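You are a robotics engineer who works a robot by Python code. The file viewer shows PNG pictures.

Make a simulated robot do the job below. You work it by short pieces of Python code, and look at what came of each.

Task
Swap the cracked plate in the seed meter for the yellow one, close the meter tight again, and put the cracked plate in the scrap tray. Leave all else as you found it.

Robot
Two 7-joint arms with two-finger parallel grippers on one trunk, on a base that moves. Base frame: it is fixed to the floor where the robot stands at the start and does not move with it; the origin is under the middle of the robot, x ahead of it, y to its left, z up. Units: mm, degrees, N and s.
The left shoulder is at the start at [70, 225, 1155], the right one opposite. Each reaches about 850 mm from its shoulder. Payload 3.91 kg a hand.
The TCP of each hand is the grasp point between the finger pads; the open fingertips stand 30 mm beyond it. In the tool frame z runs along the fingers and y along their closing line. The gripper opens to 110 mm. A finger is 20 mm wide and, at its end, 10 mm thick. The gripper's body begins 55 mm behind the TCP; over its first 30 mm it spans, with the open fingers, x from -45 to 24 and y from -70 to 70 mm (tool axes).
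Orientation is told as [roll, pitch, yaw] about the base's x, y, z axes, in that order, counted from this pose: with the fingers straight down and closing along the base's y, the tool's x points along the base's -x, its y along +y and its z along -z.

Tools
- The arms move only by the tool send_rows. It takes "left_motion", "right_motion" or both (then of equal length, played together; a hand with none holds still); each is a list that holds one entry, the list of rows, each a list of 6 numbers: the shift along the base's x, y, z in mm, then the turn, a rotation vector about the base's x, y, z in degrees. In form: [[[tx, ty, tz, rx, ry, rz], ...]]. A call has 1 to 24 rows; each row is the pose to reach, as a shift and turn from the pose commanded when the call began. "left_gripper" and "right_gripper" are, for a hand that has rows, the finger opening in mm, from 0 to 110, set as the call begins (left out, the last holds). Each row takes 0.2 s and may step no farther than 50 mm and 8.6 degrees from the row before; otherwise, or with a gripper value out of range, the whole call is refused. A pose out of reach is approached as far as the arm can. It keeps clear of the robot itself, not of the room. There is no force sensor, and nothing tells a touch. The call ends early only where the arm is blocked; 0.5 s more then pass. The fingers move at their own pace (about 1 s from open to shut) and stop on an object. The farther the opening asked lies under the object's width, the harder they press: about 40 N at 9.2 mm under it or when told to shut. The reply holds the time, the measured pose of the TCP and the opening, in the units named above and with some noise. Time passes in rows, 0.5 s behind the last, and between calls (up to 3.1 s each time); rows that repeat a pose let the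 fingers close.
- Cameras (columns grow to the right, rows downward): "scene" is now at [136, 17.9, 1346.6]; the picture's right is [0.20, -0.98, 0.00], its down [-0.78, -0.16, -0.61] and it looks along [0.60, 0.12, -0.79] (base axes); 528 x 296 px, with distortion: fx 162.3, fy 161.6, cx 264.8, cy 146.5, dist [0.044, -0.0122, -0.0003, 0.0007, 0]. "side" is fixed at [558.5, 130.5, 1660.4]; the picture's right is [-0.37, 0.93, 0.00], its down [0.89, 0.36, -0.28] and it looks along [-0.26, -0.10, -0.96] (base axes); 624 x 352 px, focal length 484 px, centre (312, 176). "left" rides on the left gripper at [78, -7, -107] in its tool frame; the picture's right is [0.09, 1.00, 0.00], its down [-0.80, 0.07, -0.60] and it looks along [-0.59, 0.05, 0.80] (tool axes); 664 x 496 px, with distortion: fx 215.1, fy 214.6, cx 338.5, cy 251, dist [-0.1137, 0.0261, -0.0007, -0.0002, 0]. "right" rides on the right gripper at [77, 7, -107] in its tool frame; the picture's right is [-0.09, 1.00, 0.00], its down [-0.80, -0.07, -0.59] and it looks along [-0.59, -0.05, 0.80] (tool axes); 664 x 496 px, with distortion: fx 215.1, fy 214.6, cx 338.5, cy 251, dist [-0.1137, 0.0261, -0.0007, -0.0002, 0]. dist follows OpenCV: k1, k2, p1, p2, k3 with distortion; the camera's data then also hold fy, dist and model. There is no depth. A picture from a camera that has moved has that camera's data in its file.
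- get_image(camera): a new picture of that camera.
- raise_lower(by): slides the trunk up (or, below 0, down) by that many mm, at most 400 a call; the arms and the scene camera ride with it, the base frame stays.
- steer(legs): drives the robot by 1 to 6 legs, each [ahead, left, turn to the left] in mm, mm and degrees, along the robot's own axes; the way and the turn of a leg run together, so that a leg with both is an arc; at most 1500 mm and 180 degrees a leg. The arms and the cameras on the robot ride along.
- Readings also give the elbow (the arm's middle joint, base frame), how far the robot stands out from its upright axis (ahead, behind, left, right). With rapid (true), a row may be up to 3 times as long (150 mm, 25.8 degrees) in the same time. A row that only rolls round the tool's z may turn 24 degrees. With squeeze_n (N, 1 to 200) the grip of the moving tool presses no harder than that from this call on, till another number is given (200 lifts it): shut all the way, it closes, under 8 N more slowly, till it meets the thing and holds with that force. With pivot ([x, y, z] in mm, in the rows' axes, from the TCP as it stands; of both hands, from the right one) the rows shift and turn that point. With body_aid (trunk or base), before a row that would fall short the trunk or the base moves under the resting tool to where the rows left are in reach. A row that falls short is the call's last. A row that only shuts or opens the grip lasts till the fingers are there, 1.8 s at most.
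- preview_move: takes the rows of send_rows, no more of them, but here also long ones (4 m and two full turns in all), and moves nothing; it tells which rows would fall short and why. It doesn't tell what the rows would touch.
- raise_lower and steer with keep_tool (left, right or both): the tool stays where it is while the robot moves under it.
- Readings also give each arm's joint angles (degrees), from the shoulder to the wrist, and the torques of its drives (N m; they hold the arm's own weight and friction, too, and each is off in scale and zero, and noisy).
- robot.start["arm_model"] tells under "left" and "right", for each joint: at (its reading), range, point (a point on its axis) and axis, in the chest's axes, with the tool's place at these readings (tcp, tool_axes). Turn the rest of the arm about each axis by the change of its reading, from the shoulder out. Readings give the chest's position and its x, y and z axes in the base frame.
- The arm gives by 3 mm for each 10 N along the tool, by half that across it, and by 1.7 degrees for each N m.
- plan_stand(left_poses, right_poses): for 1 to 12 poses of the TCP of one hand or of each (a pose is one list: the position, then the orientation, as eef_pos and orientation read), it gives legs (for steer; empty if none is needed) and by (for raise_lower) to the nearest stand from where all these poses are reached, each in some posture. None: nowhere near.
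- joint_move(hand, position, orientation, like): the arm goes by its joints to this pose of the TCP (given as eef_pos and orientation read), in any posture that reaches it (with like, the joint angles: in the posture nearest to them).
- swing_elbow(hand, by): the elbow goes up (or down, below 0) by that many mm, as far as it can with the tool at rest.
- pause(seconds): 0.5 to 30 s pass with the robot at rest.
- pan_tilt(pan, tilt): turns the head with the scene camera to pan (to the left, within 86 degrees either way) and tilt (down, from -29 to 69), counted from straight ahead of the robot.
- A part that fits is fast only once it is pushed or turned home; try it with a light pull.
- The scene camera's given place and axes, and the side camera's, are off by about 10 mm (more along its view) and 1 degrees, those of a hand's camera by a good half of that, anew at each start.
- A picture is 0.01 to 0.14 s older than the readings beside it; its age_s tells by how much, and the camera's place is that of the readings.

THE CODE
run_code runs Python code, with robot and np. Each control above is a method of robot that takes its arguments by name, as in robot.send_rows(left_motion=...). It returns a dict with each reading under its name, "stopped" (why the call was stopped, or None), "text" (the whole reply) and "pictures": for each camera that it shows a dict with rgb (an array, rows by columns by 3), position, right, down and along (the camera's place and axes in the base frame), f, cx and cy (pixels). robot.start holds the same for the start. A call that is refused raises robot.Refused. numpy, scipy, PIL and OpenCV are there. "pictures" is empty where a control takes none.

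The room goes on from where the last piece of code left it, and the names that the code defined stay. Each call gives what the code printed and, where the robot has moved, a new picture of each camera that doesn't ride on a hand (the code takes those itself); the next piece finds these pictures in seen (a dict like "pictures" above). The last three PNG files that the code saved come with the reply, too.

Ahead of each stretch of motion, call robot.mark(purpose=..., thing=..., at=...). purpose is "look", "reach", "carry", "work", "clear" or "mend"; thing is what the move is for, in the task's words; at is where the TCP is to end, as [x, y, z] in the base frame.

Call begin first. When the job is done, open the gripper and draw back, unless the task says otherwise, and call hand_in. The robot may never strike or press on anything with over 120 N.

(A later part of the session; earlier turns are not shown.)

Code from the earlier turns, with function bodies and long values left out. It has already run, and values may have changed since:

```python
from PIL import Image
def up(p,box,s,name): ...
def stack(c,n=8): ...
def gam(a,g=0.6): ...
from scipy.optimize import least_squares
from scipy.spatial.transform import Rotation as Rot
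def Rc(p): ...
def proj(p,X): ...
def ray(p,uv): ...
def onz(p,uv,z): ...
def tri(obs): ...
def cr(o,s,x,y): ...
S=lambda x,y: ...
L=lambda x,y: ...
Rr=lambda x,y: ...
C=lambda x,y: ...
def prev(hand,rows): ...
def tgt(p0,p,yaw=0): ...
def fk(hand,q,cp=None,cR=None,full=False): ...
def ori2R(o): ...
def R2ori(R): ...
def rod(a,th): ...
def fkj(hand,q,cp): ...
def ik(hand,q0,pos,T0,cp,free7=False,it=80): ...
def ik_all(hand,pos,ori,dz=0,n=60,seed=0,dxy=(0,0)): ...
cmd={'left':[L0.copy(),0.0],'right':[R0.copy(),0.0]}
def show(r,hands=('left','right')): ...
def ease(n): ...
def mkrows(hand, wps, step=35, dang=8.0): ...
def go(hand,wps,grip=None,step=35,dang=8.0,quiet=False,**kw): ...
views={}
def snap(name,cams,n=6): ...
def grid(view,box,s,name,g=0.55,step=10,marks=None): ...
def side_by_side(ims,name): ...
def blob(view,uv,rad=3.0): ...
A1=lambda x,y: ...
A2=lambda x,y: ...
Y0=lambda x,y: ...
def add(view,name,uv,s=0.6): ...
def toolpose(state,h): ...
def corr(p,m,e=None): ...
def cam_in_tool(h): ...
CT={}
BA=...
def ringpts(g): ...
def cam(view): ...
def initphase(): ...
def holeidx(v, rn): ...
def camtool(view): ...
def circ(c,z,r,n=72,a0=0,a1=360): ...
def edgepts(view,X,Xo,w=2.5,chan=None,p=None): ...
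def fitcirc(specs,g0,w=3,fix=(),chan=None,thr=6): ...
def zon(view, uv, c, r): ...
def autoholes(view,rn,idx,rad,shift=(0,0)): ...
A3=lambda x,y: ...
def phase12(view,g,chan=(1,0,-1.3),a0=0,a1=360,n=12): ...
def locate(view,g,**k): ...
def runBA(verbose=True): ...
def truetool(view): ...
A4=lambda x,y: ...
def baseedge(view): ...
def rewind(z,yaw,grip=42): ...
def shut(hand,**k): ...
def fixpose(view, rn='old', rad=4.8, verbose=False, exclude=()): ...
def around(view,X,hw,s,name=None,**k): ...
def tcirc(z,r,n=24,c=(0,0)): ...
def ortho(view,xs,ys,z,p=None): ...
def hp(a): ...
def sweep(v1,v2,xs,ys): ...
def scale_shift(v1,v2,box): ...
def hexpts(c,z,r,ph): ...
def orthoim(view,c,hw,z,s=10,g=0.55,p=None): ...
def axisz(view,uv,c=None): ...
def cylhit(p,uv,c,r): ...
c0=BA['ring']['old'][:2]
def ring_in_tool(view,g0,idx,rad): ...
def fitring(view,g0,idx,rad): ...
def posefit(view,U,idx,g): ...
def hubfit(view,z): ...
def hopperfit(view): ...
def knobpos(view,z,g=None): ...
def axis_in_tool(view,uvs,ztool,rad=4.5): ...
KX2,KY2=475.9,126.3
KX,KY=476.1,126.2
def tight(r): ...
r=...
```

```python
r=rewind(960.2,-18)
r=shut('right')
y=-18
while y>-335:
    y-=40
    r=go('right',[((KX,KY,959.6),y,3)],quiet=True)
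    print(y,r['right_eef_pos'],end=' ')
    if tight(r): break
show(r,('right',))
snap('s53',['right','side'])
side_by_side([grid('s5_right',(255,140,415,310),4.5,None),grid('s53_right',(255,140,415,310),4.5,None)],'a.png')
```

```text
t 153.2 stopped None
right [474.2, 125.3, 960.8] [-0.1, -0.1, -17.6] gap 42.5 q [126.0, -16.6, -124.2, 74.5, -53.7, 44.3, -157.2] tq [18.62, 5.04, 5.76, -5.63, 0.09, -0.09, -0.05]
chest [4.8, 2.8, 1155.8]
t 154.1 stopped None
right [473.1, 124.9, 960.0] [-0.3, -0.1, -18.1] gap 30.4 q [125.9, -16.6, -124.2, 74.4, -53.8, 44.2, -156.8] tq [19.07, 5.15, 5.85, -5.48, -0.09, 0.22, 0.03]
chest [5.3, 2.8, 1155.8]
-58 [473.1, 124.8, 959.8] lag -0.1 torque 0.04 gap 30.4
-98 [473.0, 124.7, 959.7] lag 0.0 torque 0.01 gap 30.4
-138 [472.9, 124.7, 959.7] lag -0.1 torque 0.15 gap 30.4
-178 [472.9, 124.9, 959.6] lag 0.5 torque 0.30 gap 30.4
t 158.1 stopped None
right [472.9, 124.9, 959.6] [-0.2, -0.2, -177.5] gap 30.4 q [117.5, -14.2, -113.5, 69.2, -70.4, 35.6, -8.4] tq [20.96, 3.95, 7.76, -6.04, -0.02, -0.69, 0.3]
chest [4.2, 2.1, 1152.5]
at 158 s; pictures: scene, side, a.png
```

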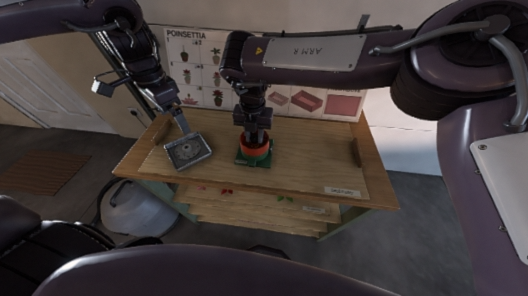

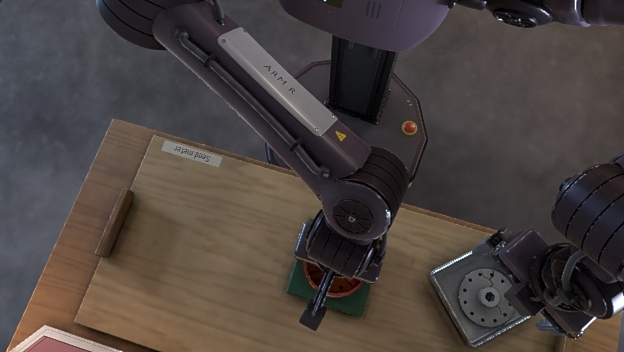

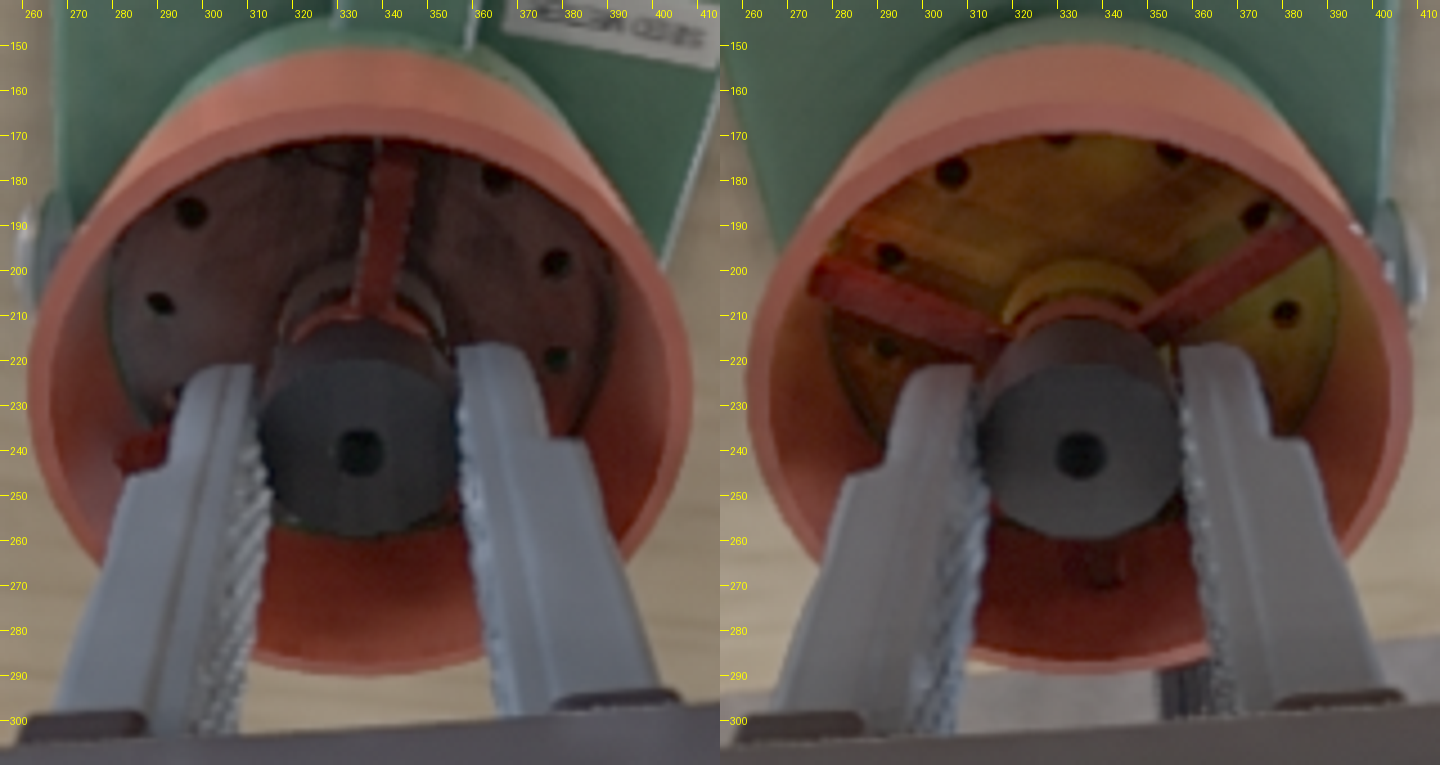

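```python
for k in range(4):
    y-=18
    r=go('right',[((KX,KY,959.5),y,2)],quiet=True)
    print(y,r['right_eef_pos'],end=' '); tight(r)
    if r['stopped'] or r['right_joint torques'][6]>0.55: break
show(r,('right',))
snap('s54',['right','side'])
side_by_side([grid('s53_right',(255,140,415,310),4.5,None),grid('s54_right',(255,140,415,310),4.5,None)],'a.png')
side_by_side([grid('s53_right',(305,200,365,270),10,None,g=.4),grid('s54_right',(305,200,365,270),10,None,g=.4)],'b.png')
```

```text
-196 [472.9, 124.9, 959.6] lag 0.8 torque 0.36 gap 30.6
-214 [473.0, 125.0, 959.5] lag 0.6 torque 0.42 gap 30.6
-232 [473.1, 125.0, 959.6] lag 0.5 torque 0.32 gap 30.2
-250 [474.0, 125.3, 959.7] lag 1.0 torque 0.48 gap 28.5
t 161.3 stopped None
right [474.0, 125.3, 959.7] [0.2, -0.2, 111.0] gap 28.5 q [116.5, -14.0, -112.8, 68.7, -71.4, 34.6, 62.3] tq [19.8, 4.87, 7.72, -4.95, -0.29, -0.41, 0.48]
chest [4.4, 3.2, 1155.8]
at 161 s; pictures: scene, side, a.png, b.png
```

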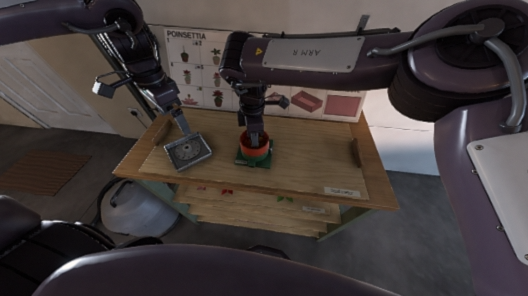

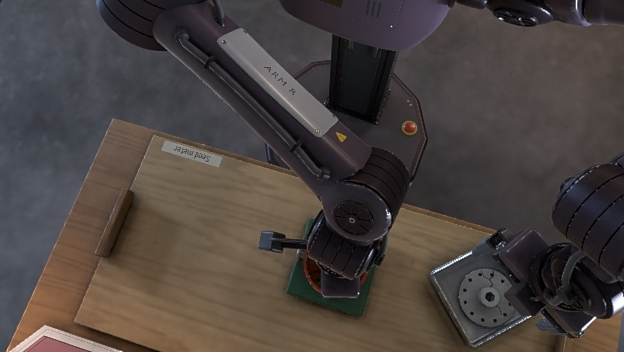

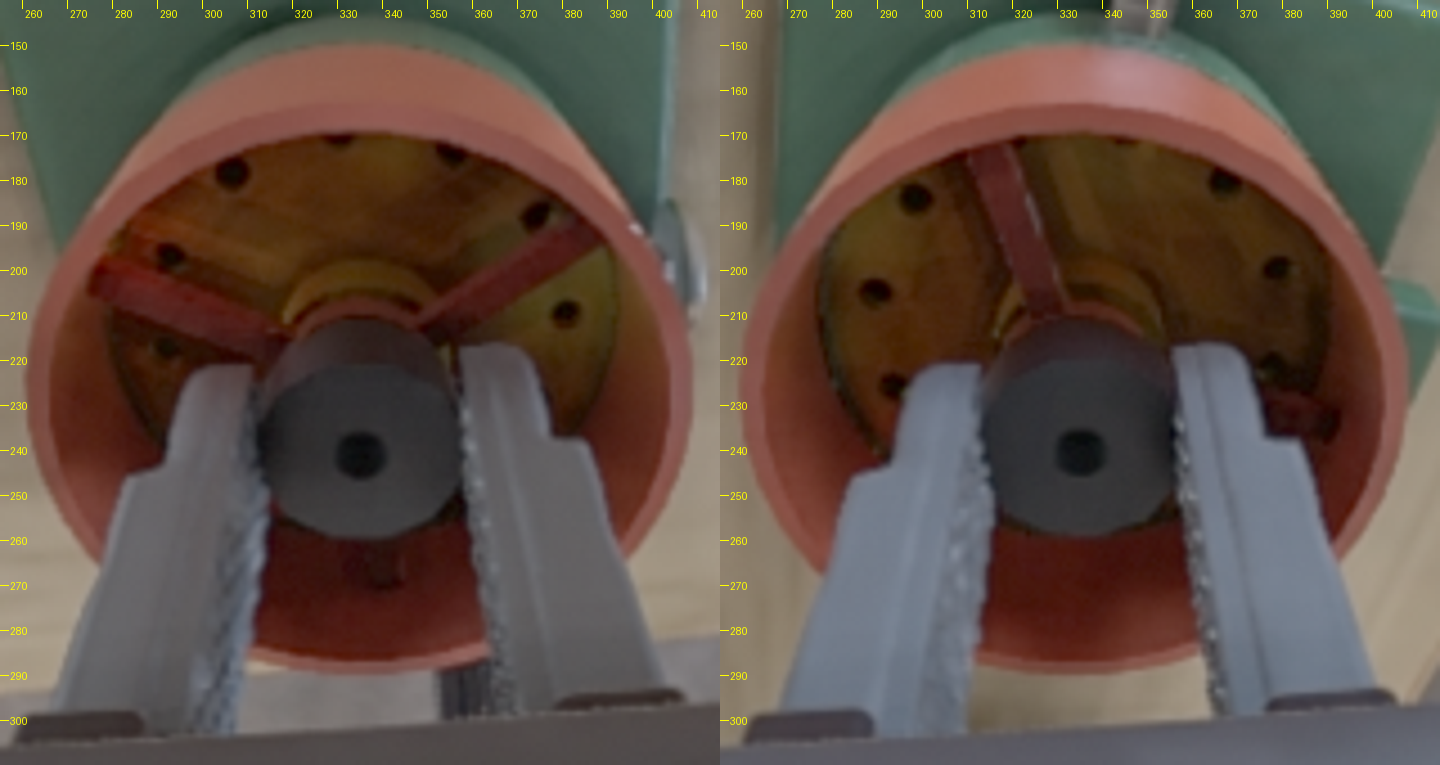

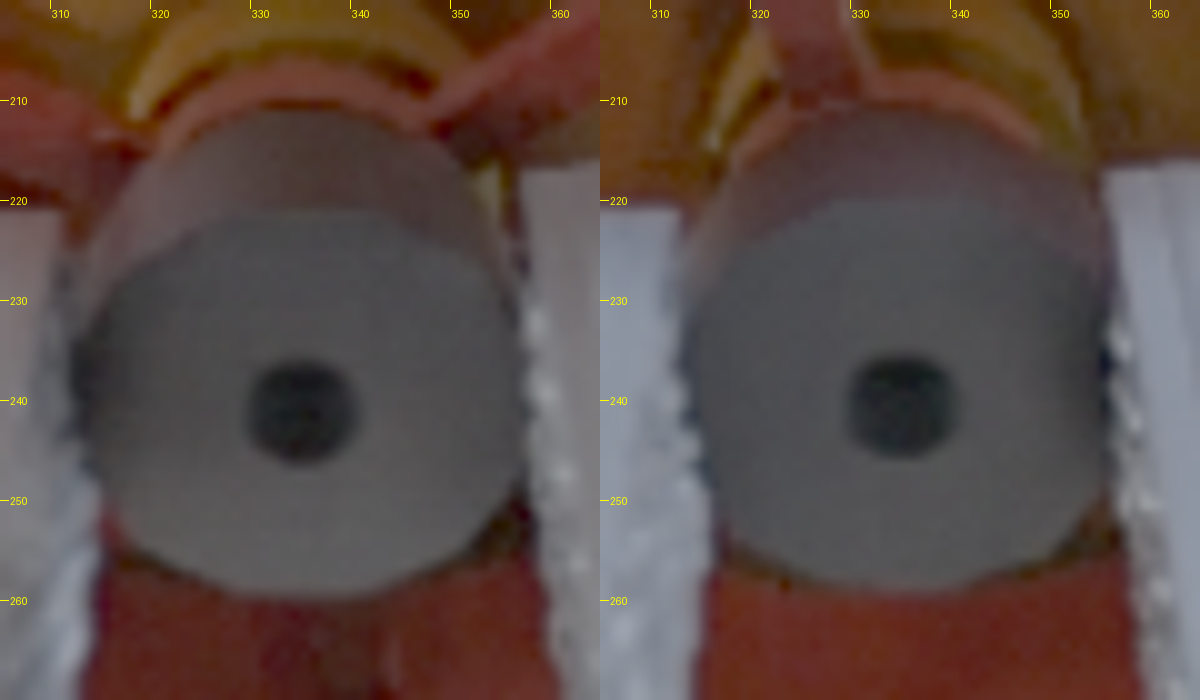

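```python
snap('s54',['right'],16)
ct=corr(CT['right'],BA['mount']['right'])
def toolortho(view,z,hw=20,s=12,g=.4):
    xs=np.arange(hw,-hw,-1/s)-.5/s; ys=np.arange(-hw,hw,1/s)+.5/s
    a=gam(ortho(view,xs,ys,z,ct),g); lo,hi=np.percentile(a,[2,90]); return Image.fromarray(np.clip((a-lo)/(hi-lo)*220,0,255).astype(np.uint8))
side_by_side([toolortho(v,17) for v in ('s52_right','s53_right','s54_right')],'a.png')
def spokes(view):
    a=np.radians(np.arange(0,360,.5)); out=[]
    for rr in (24,28,32,36):
        X=np.c_[c0[0]+rr*np.cos(a),c0[1]+rr*np.sin(a),np.full(len(a),919.5)]; out.append(X)
    return out
side_by_side([orthoim(v,c0,52,919.5,4.5) for v in ('s5_right','s53_right','s54_right')],'b.png')
side_by_side([orthoim(v,c0,75,919.5,4) for v in ('s3_side','s54_side')],'c.png')
```

```text
at 161 s; pictures: a.png, b.png, c.png
```

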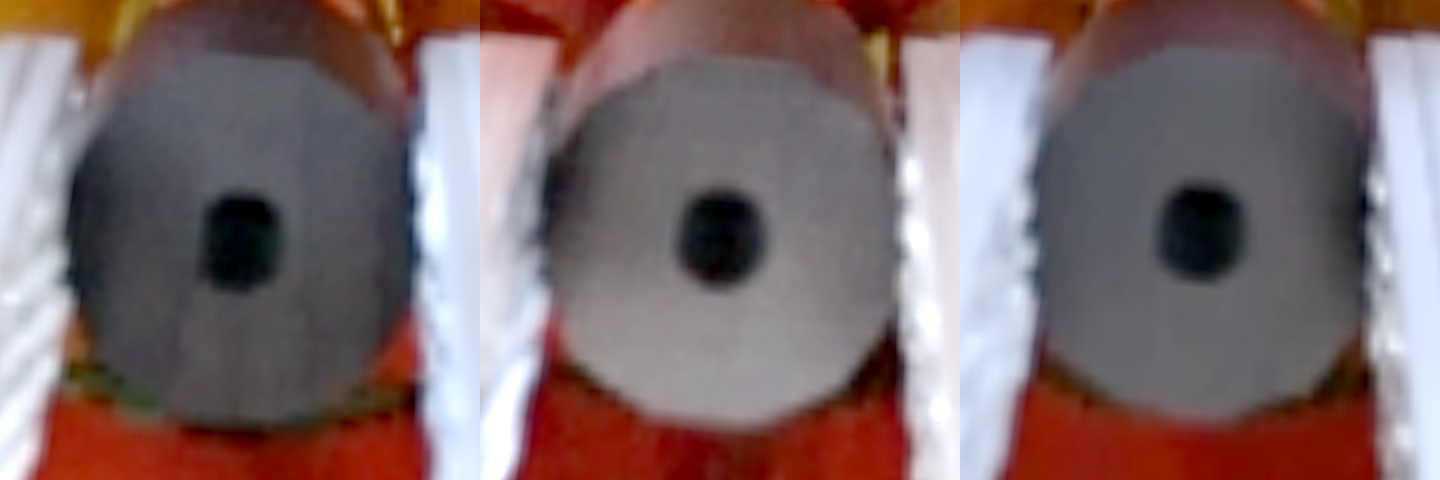

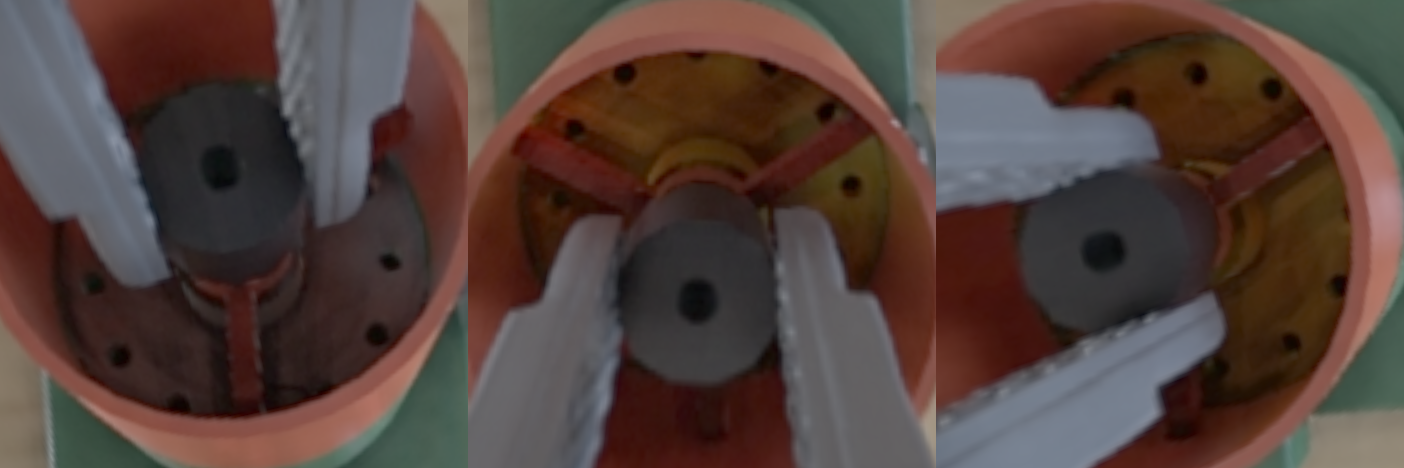

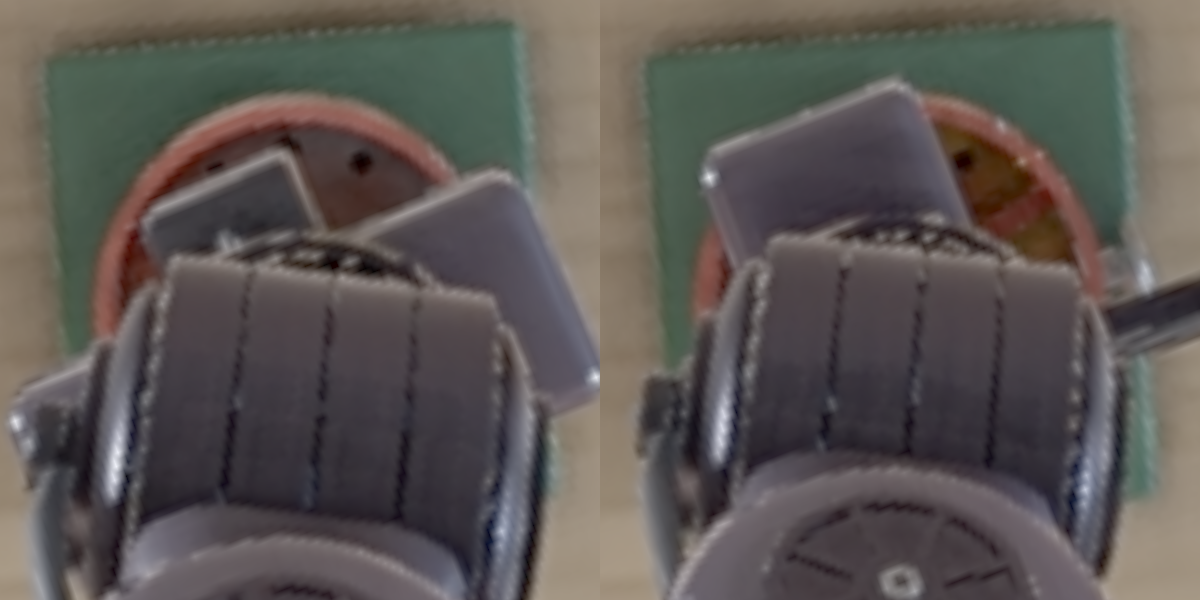

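```python
y-=15
r=go('right',[((KX,KY,959.5),y,2)]); tight(r)
snap('s55',['right'],12)
side_by_side([toolortho(v,17) for v in ('s53_right','s54_right','s55_right')],'a.png')
```

```text
t 162.1 stopped None
right [474.2, 125.2, 959.7] [0.2, -0.2, 96.2] gap 28.4 q [116.9, -14.0, -113.2, 69.1, -70.6, 34.9, 77.7] tq [20.41, 4.07, 7.3, -5.18, -0.31, -0.12, 0.5]
chest [4.4, 3.0, 1156.1]
lag 1.2 torque 0.50 gap 28.4
at 162 s; pictures: scene, side, a.png
```

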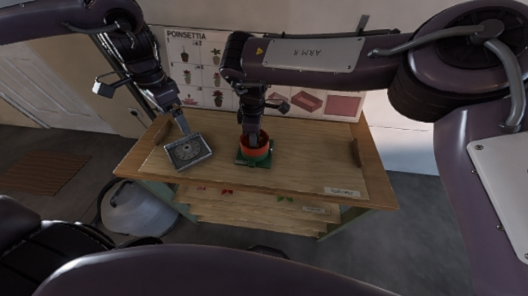

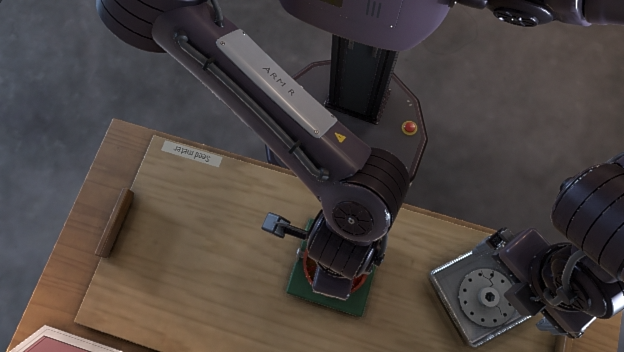

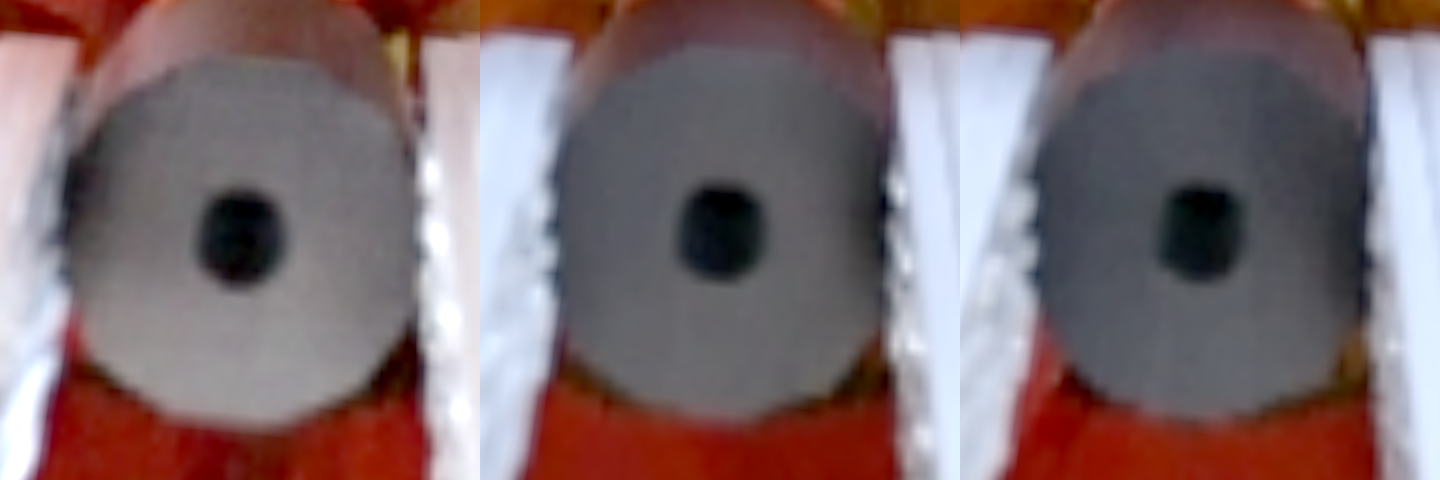

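```python
robot.mark(purpose='clear',thing='knob of the seed meter',at=[425,-40,1060])
r=go('right',[((KX,KY,959.6),y,3),((KX,KY,975),y,1),((KX,KY-1,1000),y,1)],grip=48)
snap('s56',['right'],4)
r=go('right',[((472,108,1026),y,1),((463,76,1044),y,1),((451,38,1054),y,1),((439,2,1059),y,1),((430,-26,1060),y,1),((425,-40,1060),y,1)],grip=110)
show(r)
snap('s57',['right','left','side','scene'])
side_by_side([around('s0_side',(474,124,915),55,6.5,None),around('s57_side',(474,124,915),55,6.5,None)],'a.png')
side_by_side([around('s0_scene',(474,124,915),28,12,None),around('s57_scene',(474,124,915),28,12,None)],'b.png')
side_by_side([around('s56_right',(474,124,925),80,4.5,None),around('s57_left',(423,360,870),90,4,None)],'c.png')
```

```text
t 164.1 stopped None
right [474.5, 124.2, 1002.1] [0.3, -0.2, 95.2] gap 47.4 q [123.0, -14.3, -113.6, 68.5, -71.5, 41.4, 77.9] tq [18.91, 3.96, 7.08, -4.75, -0.05, -0.07, 0.03]
chest [4.9, 2.6, 1152.9]
t 165.8 stopped None
right [422.4, -42.2, 1063.6] [0.2, -0.1, 95.3] gap 110.3 q [138.7, 18.3, -114.1, 106.2, -70.0, 42.1, 80.4] tq [16.68, 1.44, 7.51, -4.93, -0.07, 0.08, -0.04]
chest [3.0, 1.3, 1155.4]
t 165.8 stopped None
left [427.8, 352.8, 1038.7] [0.0, 0.0, -30.1] gap 110.1 q [156.1, 56.3, -146.0, 109.3, -84.4, 30.4, 97.5] tq [10.9, -7.5, 7.28, -3.63, -0.11, 0.04, -0.04]
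right [422.4, -42.2, 1063.6] [0.2, -0.1, 95.3] gap 110.3 q [138.7, 18.3, -114.1, 106.2, -70.0, 42.1, 80.4] tq [16.68, 1.44, 7.51, -4.93, -0.07, 0.08, -0.04]
chest [3.0, 1.3, 1155.4]
at 166 s; pictures: scene, side, a.png, b.png, c.png
```

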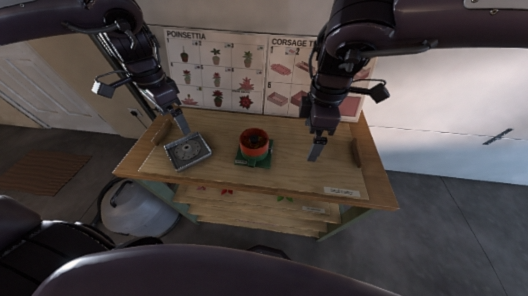

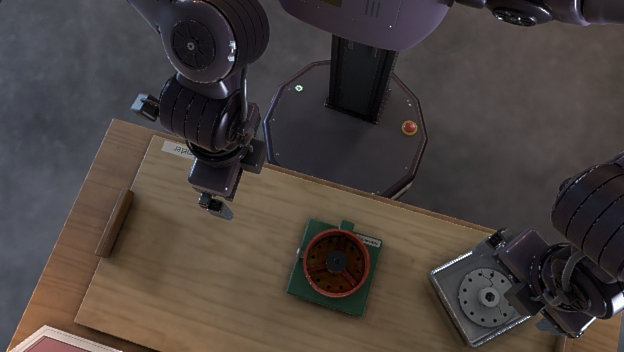

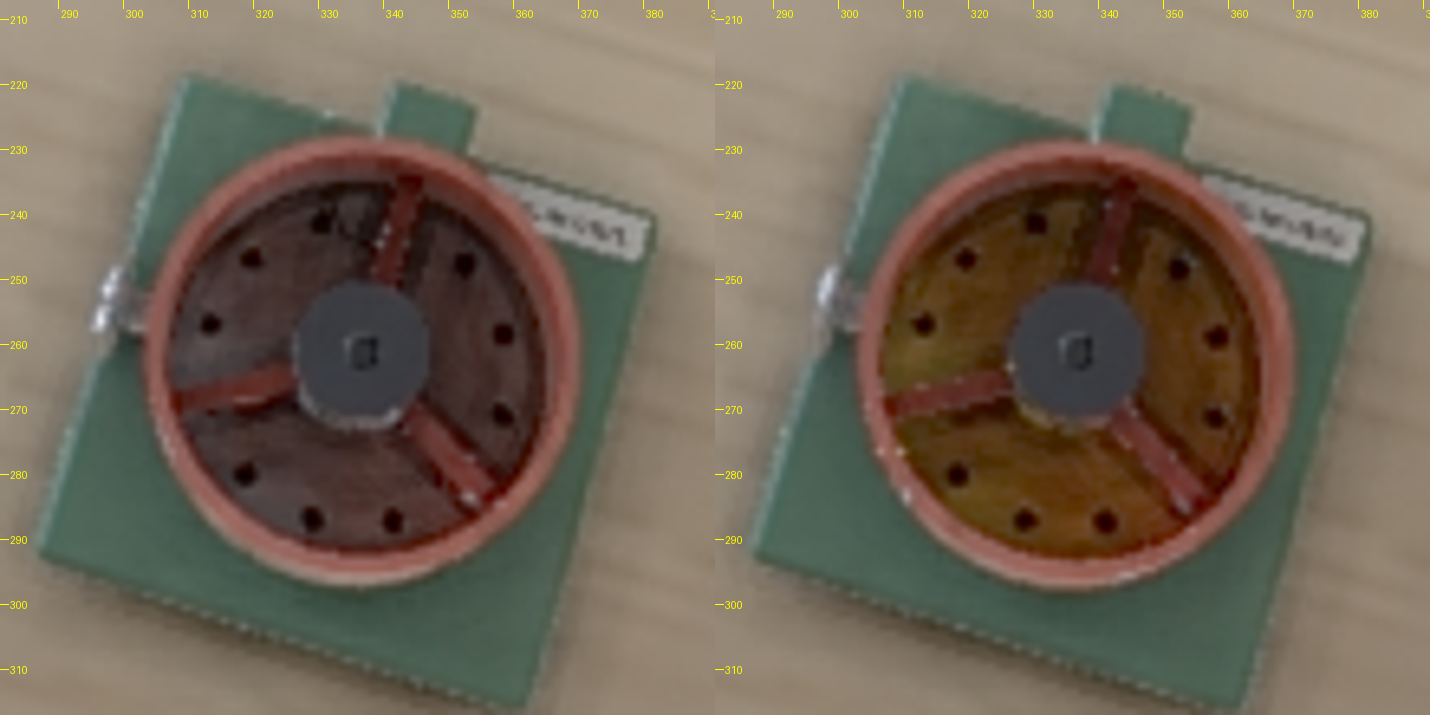

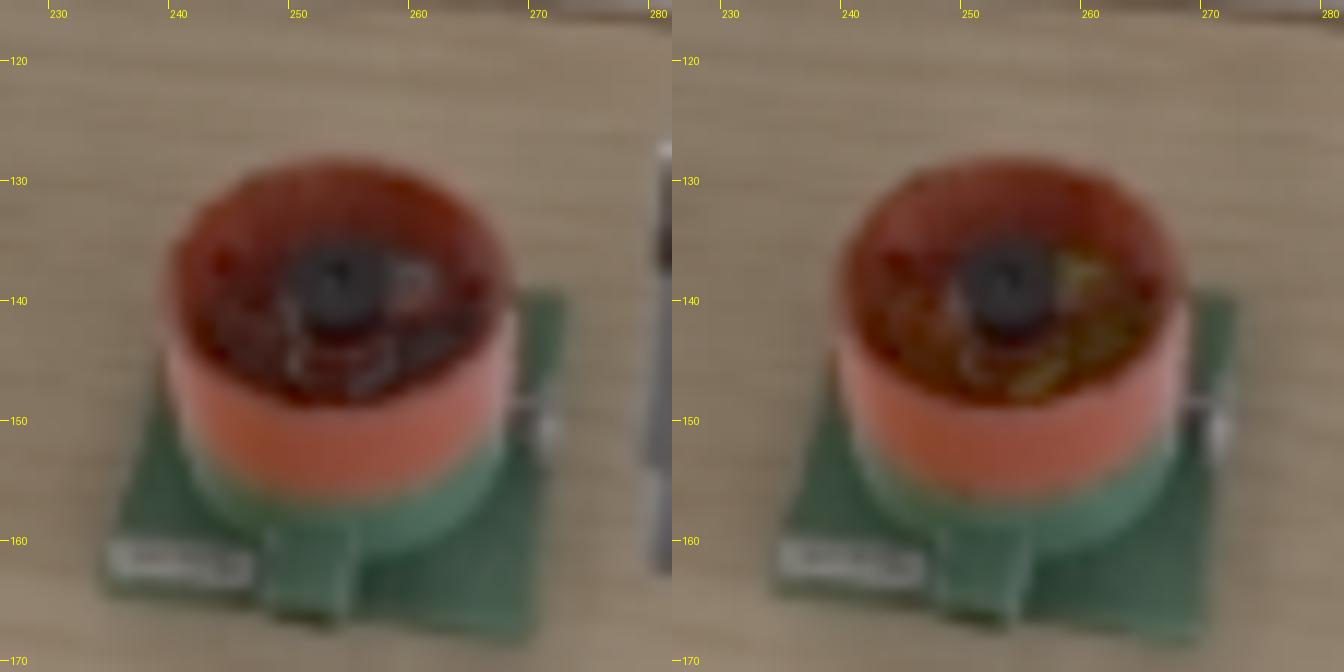

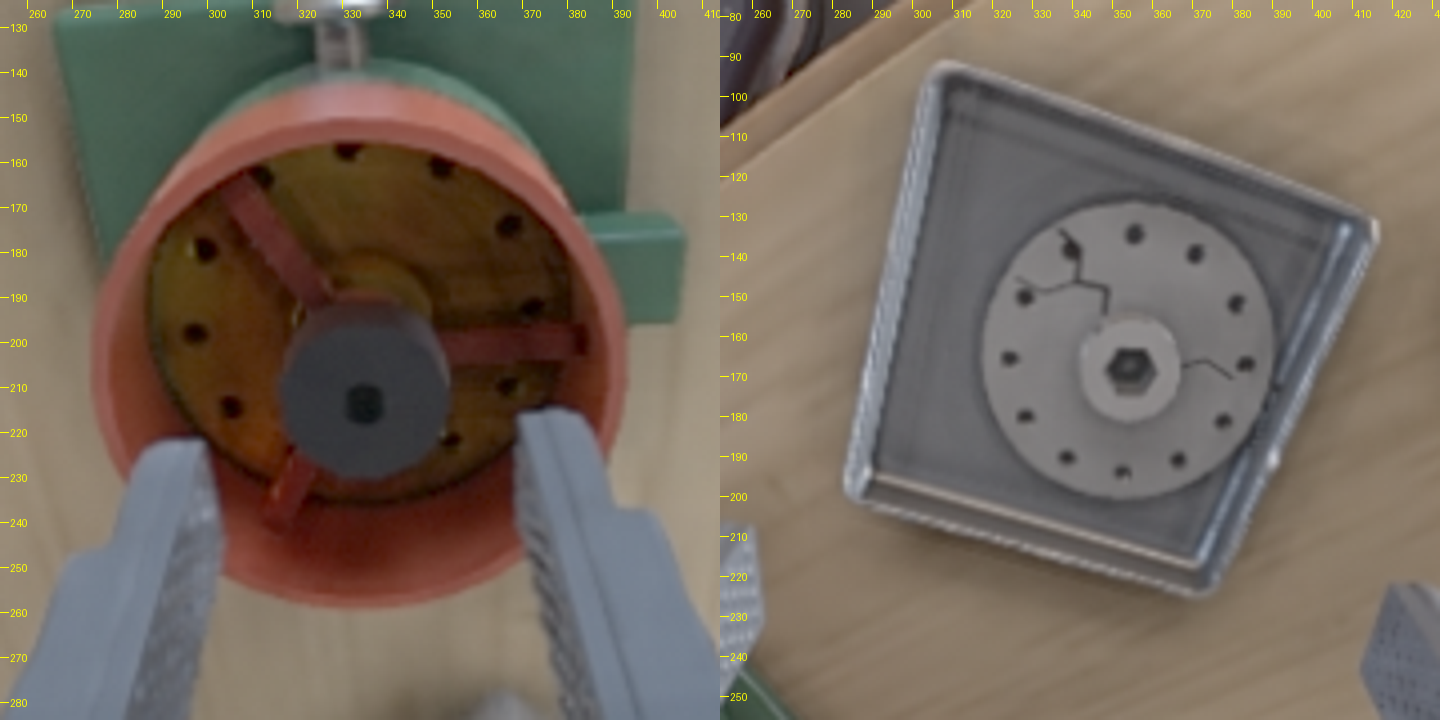

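```python
uv=[(355.6,134.3),(370.8,139.3),(381,151.8),(383.5,167),(378,181.3),(366.6,191),(352.7,194),(338.7,190.3),(328.3,180),(324.5,165.5)]
U=np.array([blob('s57_left',u,3.2) for u in uv]); p=cam('s57_left')
X=onz(p,U,864); c=np.array([X[:,0].mean(),X[:,1].mean()])
s=least_squares(lambda x:np.linalg.norm(X[:,:2]-x[:2],axis=1)-x[2],[*c,37]); c=s.x[:2]
th=np.degrees(np.arctan2(*(X[:,:2]-c).T[::-1])); ph=np.degrees(np.angle(np.mean(np.exp(12j*np.radians(th)))))/12; idx=np.round((th-ph)/30).astype(int)%12
def f(x):
    W=Rot.from_euler('xy',x[4:6],degrees=True).apply(ringpts([0,0,0,36.87,x[3]])[idx])+x[:3]; return (proj(p,W)-U).ravel()
s=least_squares(f,[*c,864,ph,0,0]); print('cracked plate x,y,z,phase,tilt',s.x,'rms',np.sqrt((s.fun**2).mean()))
print('tray corners now',onz(p,np.array([[306,93],[416,133],[373,224],[284,198]]),878).round(0).tolist())
side_by_side([grid(v,(420,228,560,352),3.5,None) for v in ('s0_side','s42_side' if 's42_side' in views else 's45_side','s57_side')],'a.png')
def knobz(view,u0): 
    u=blob(view,u0,4.5); return axisz(view,u)
print('knob top now',knobz('s56_right',(334.7,213.6)),'at start',knobz('s3_right',(336.8,221.3)))
```

```text
cracked plate x,y,z,phase,tilt [429.26 372.91 866.88   4.6    1.33   0.14] rms 0.11305234145920906
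tray corners now [[336.0, 358.0, 878.0], [420.0, 452.0, 878.0], [510.0, 368.0, 878.0], [426.0, 275.0, 878.0]]
knob top now [473.43 124.18 942.6 ] at start [474.42 123.98 941.97]
at 166 s; pictures: a.png
```

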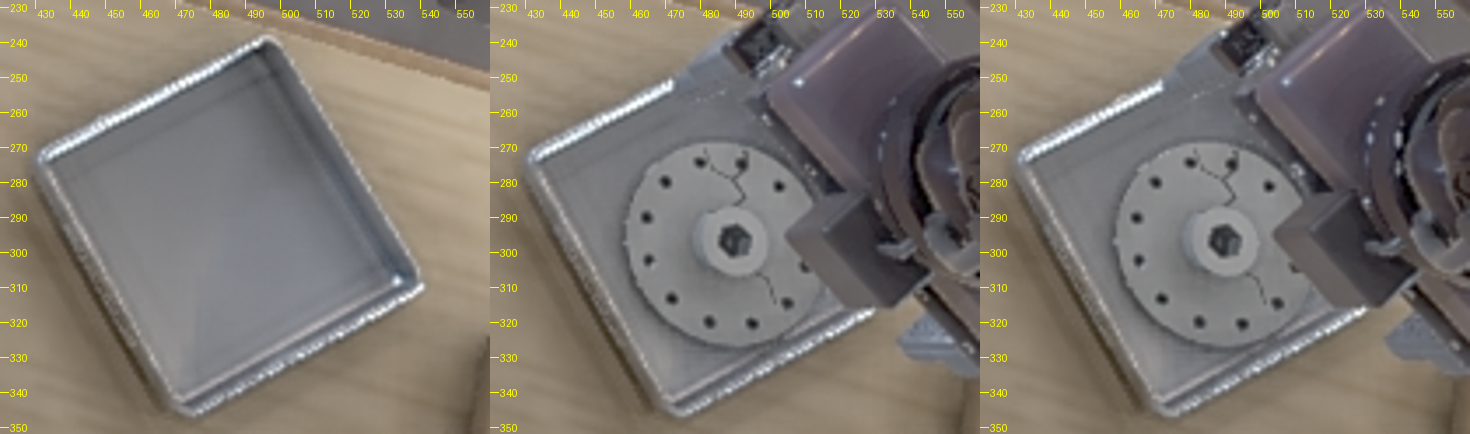

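Request:
hand_in()

```text
Handed in.
```

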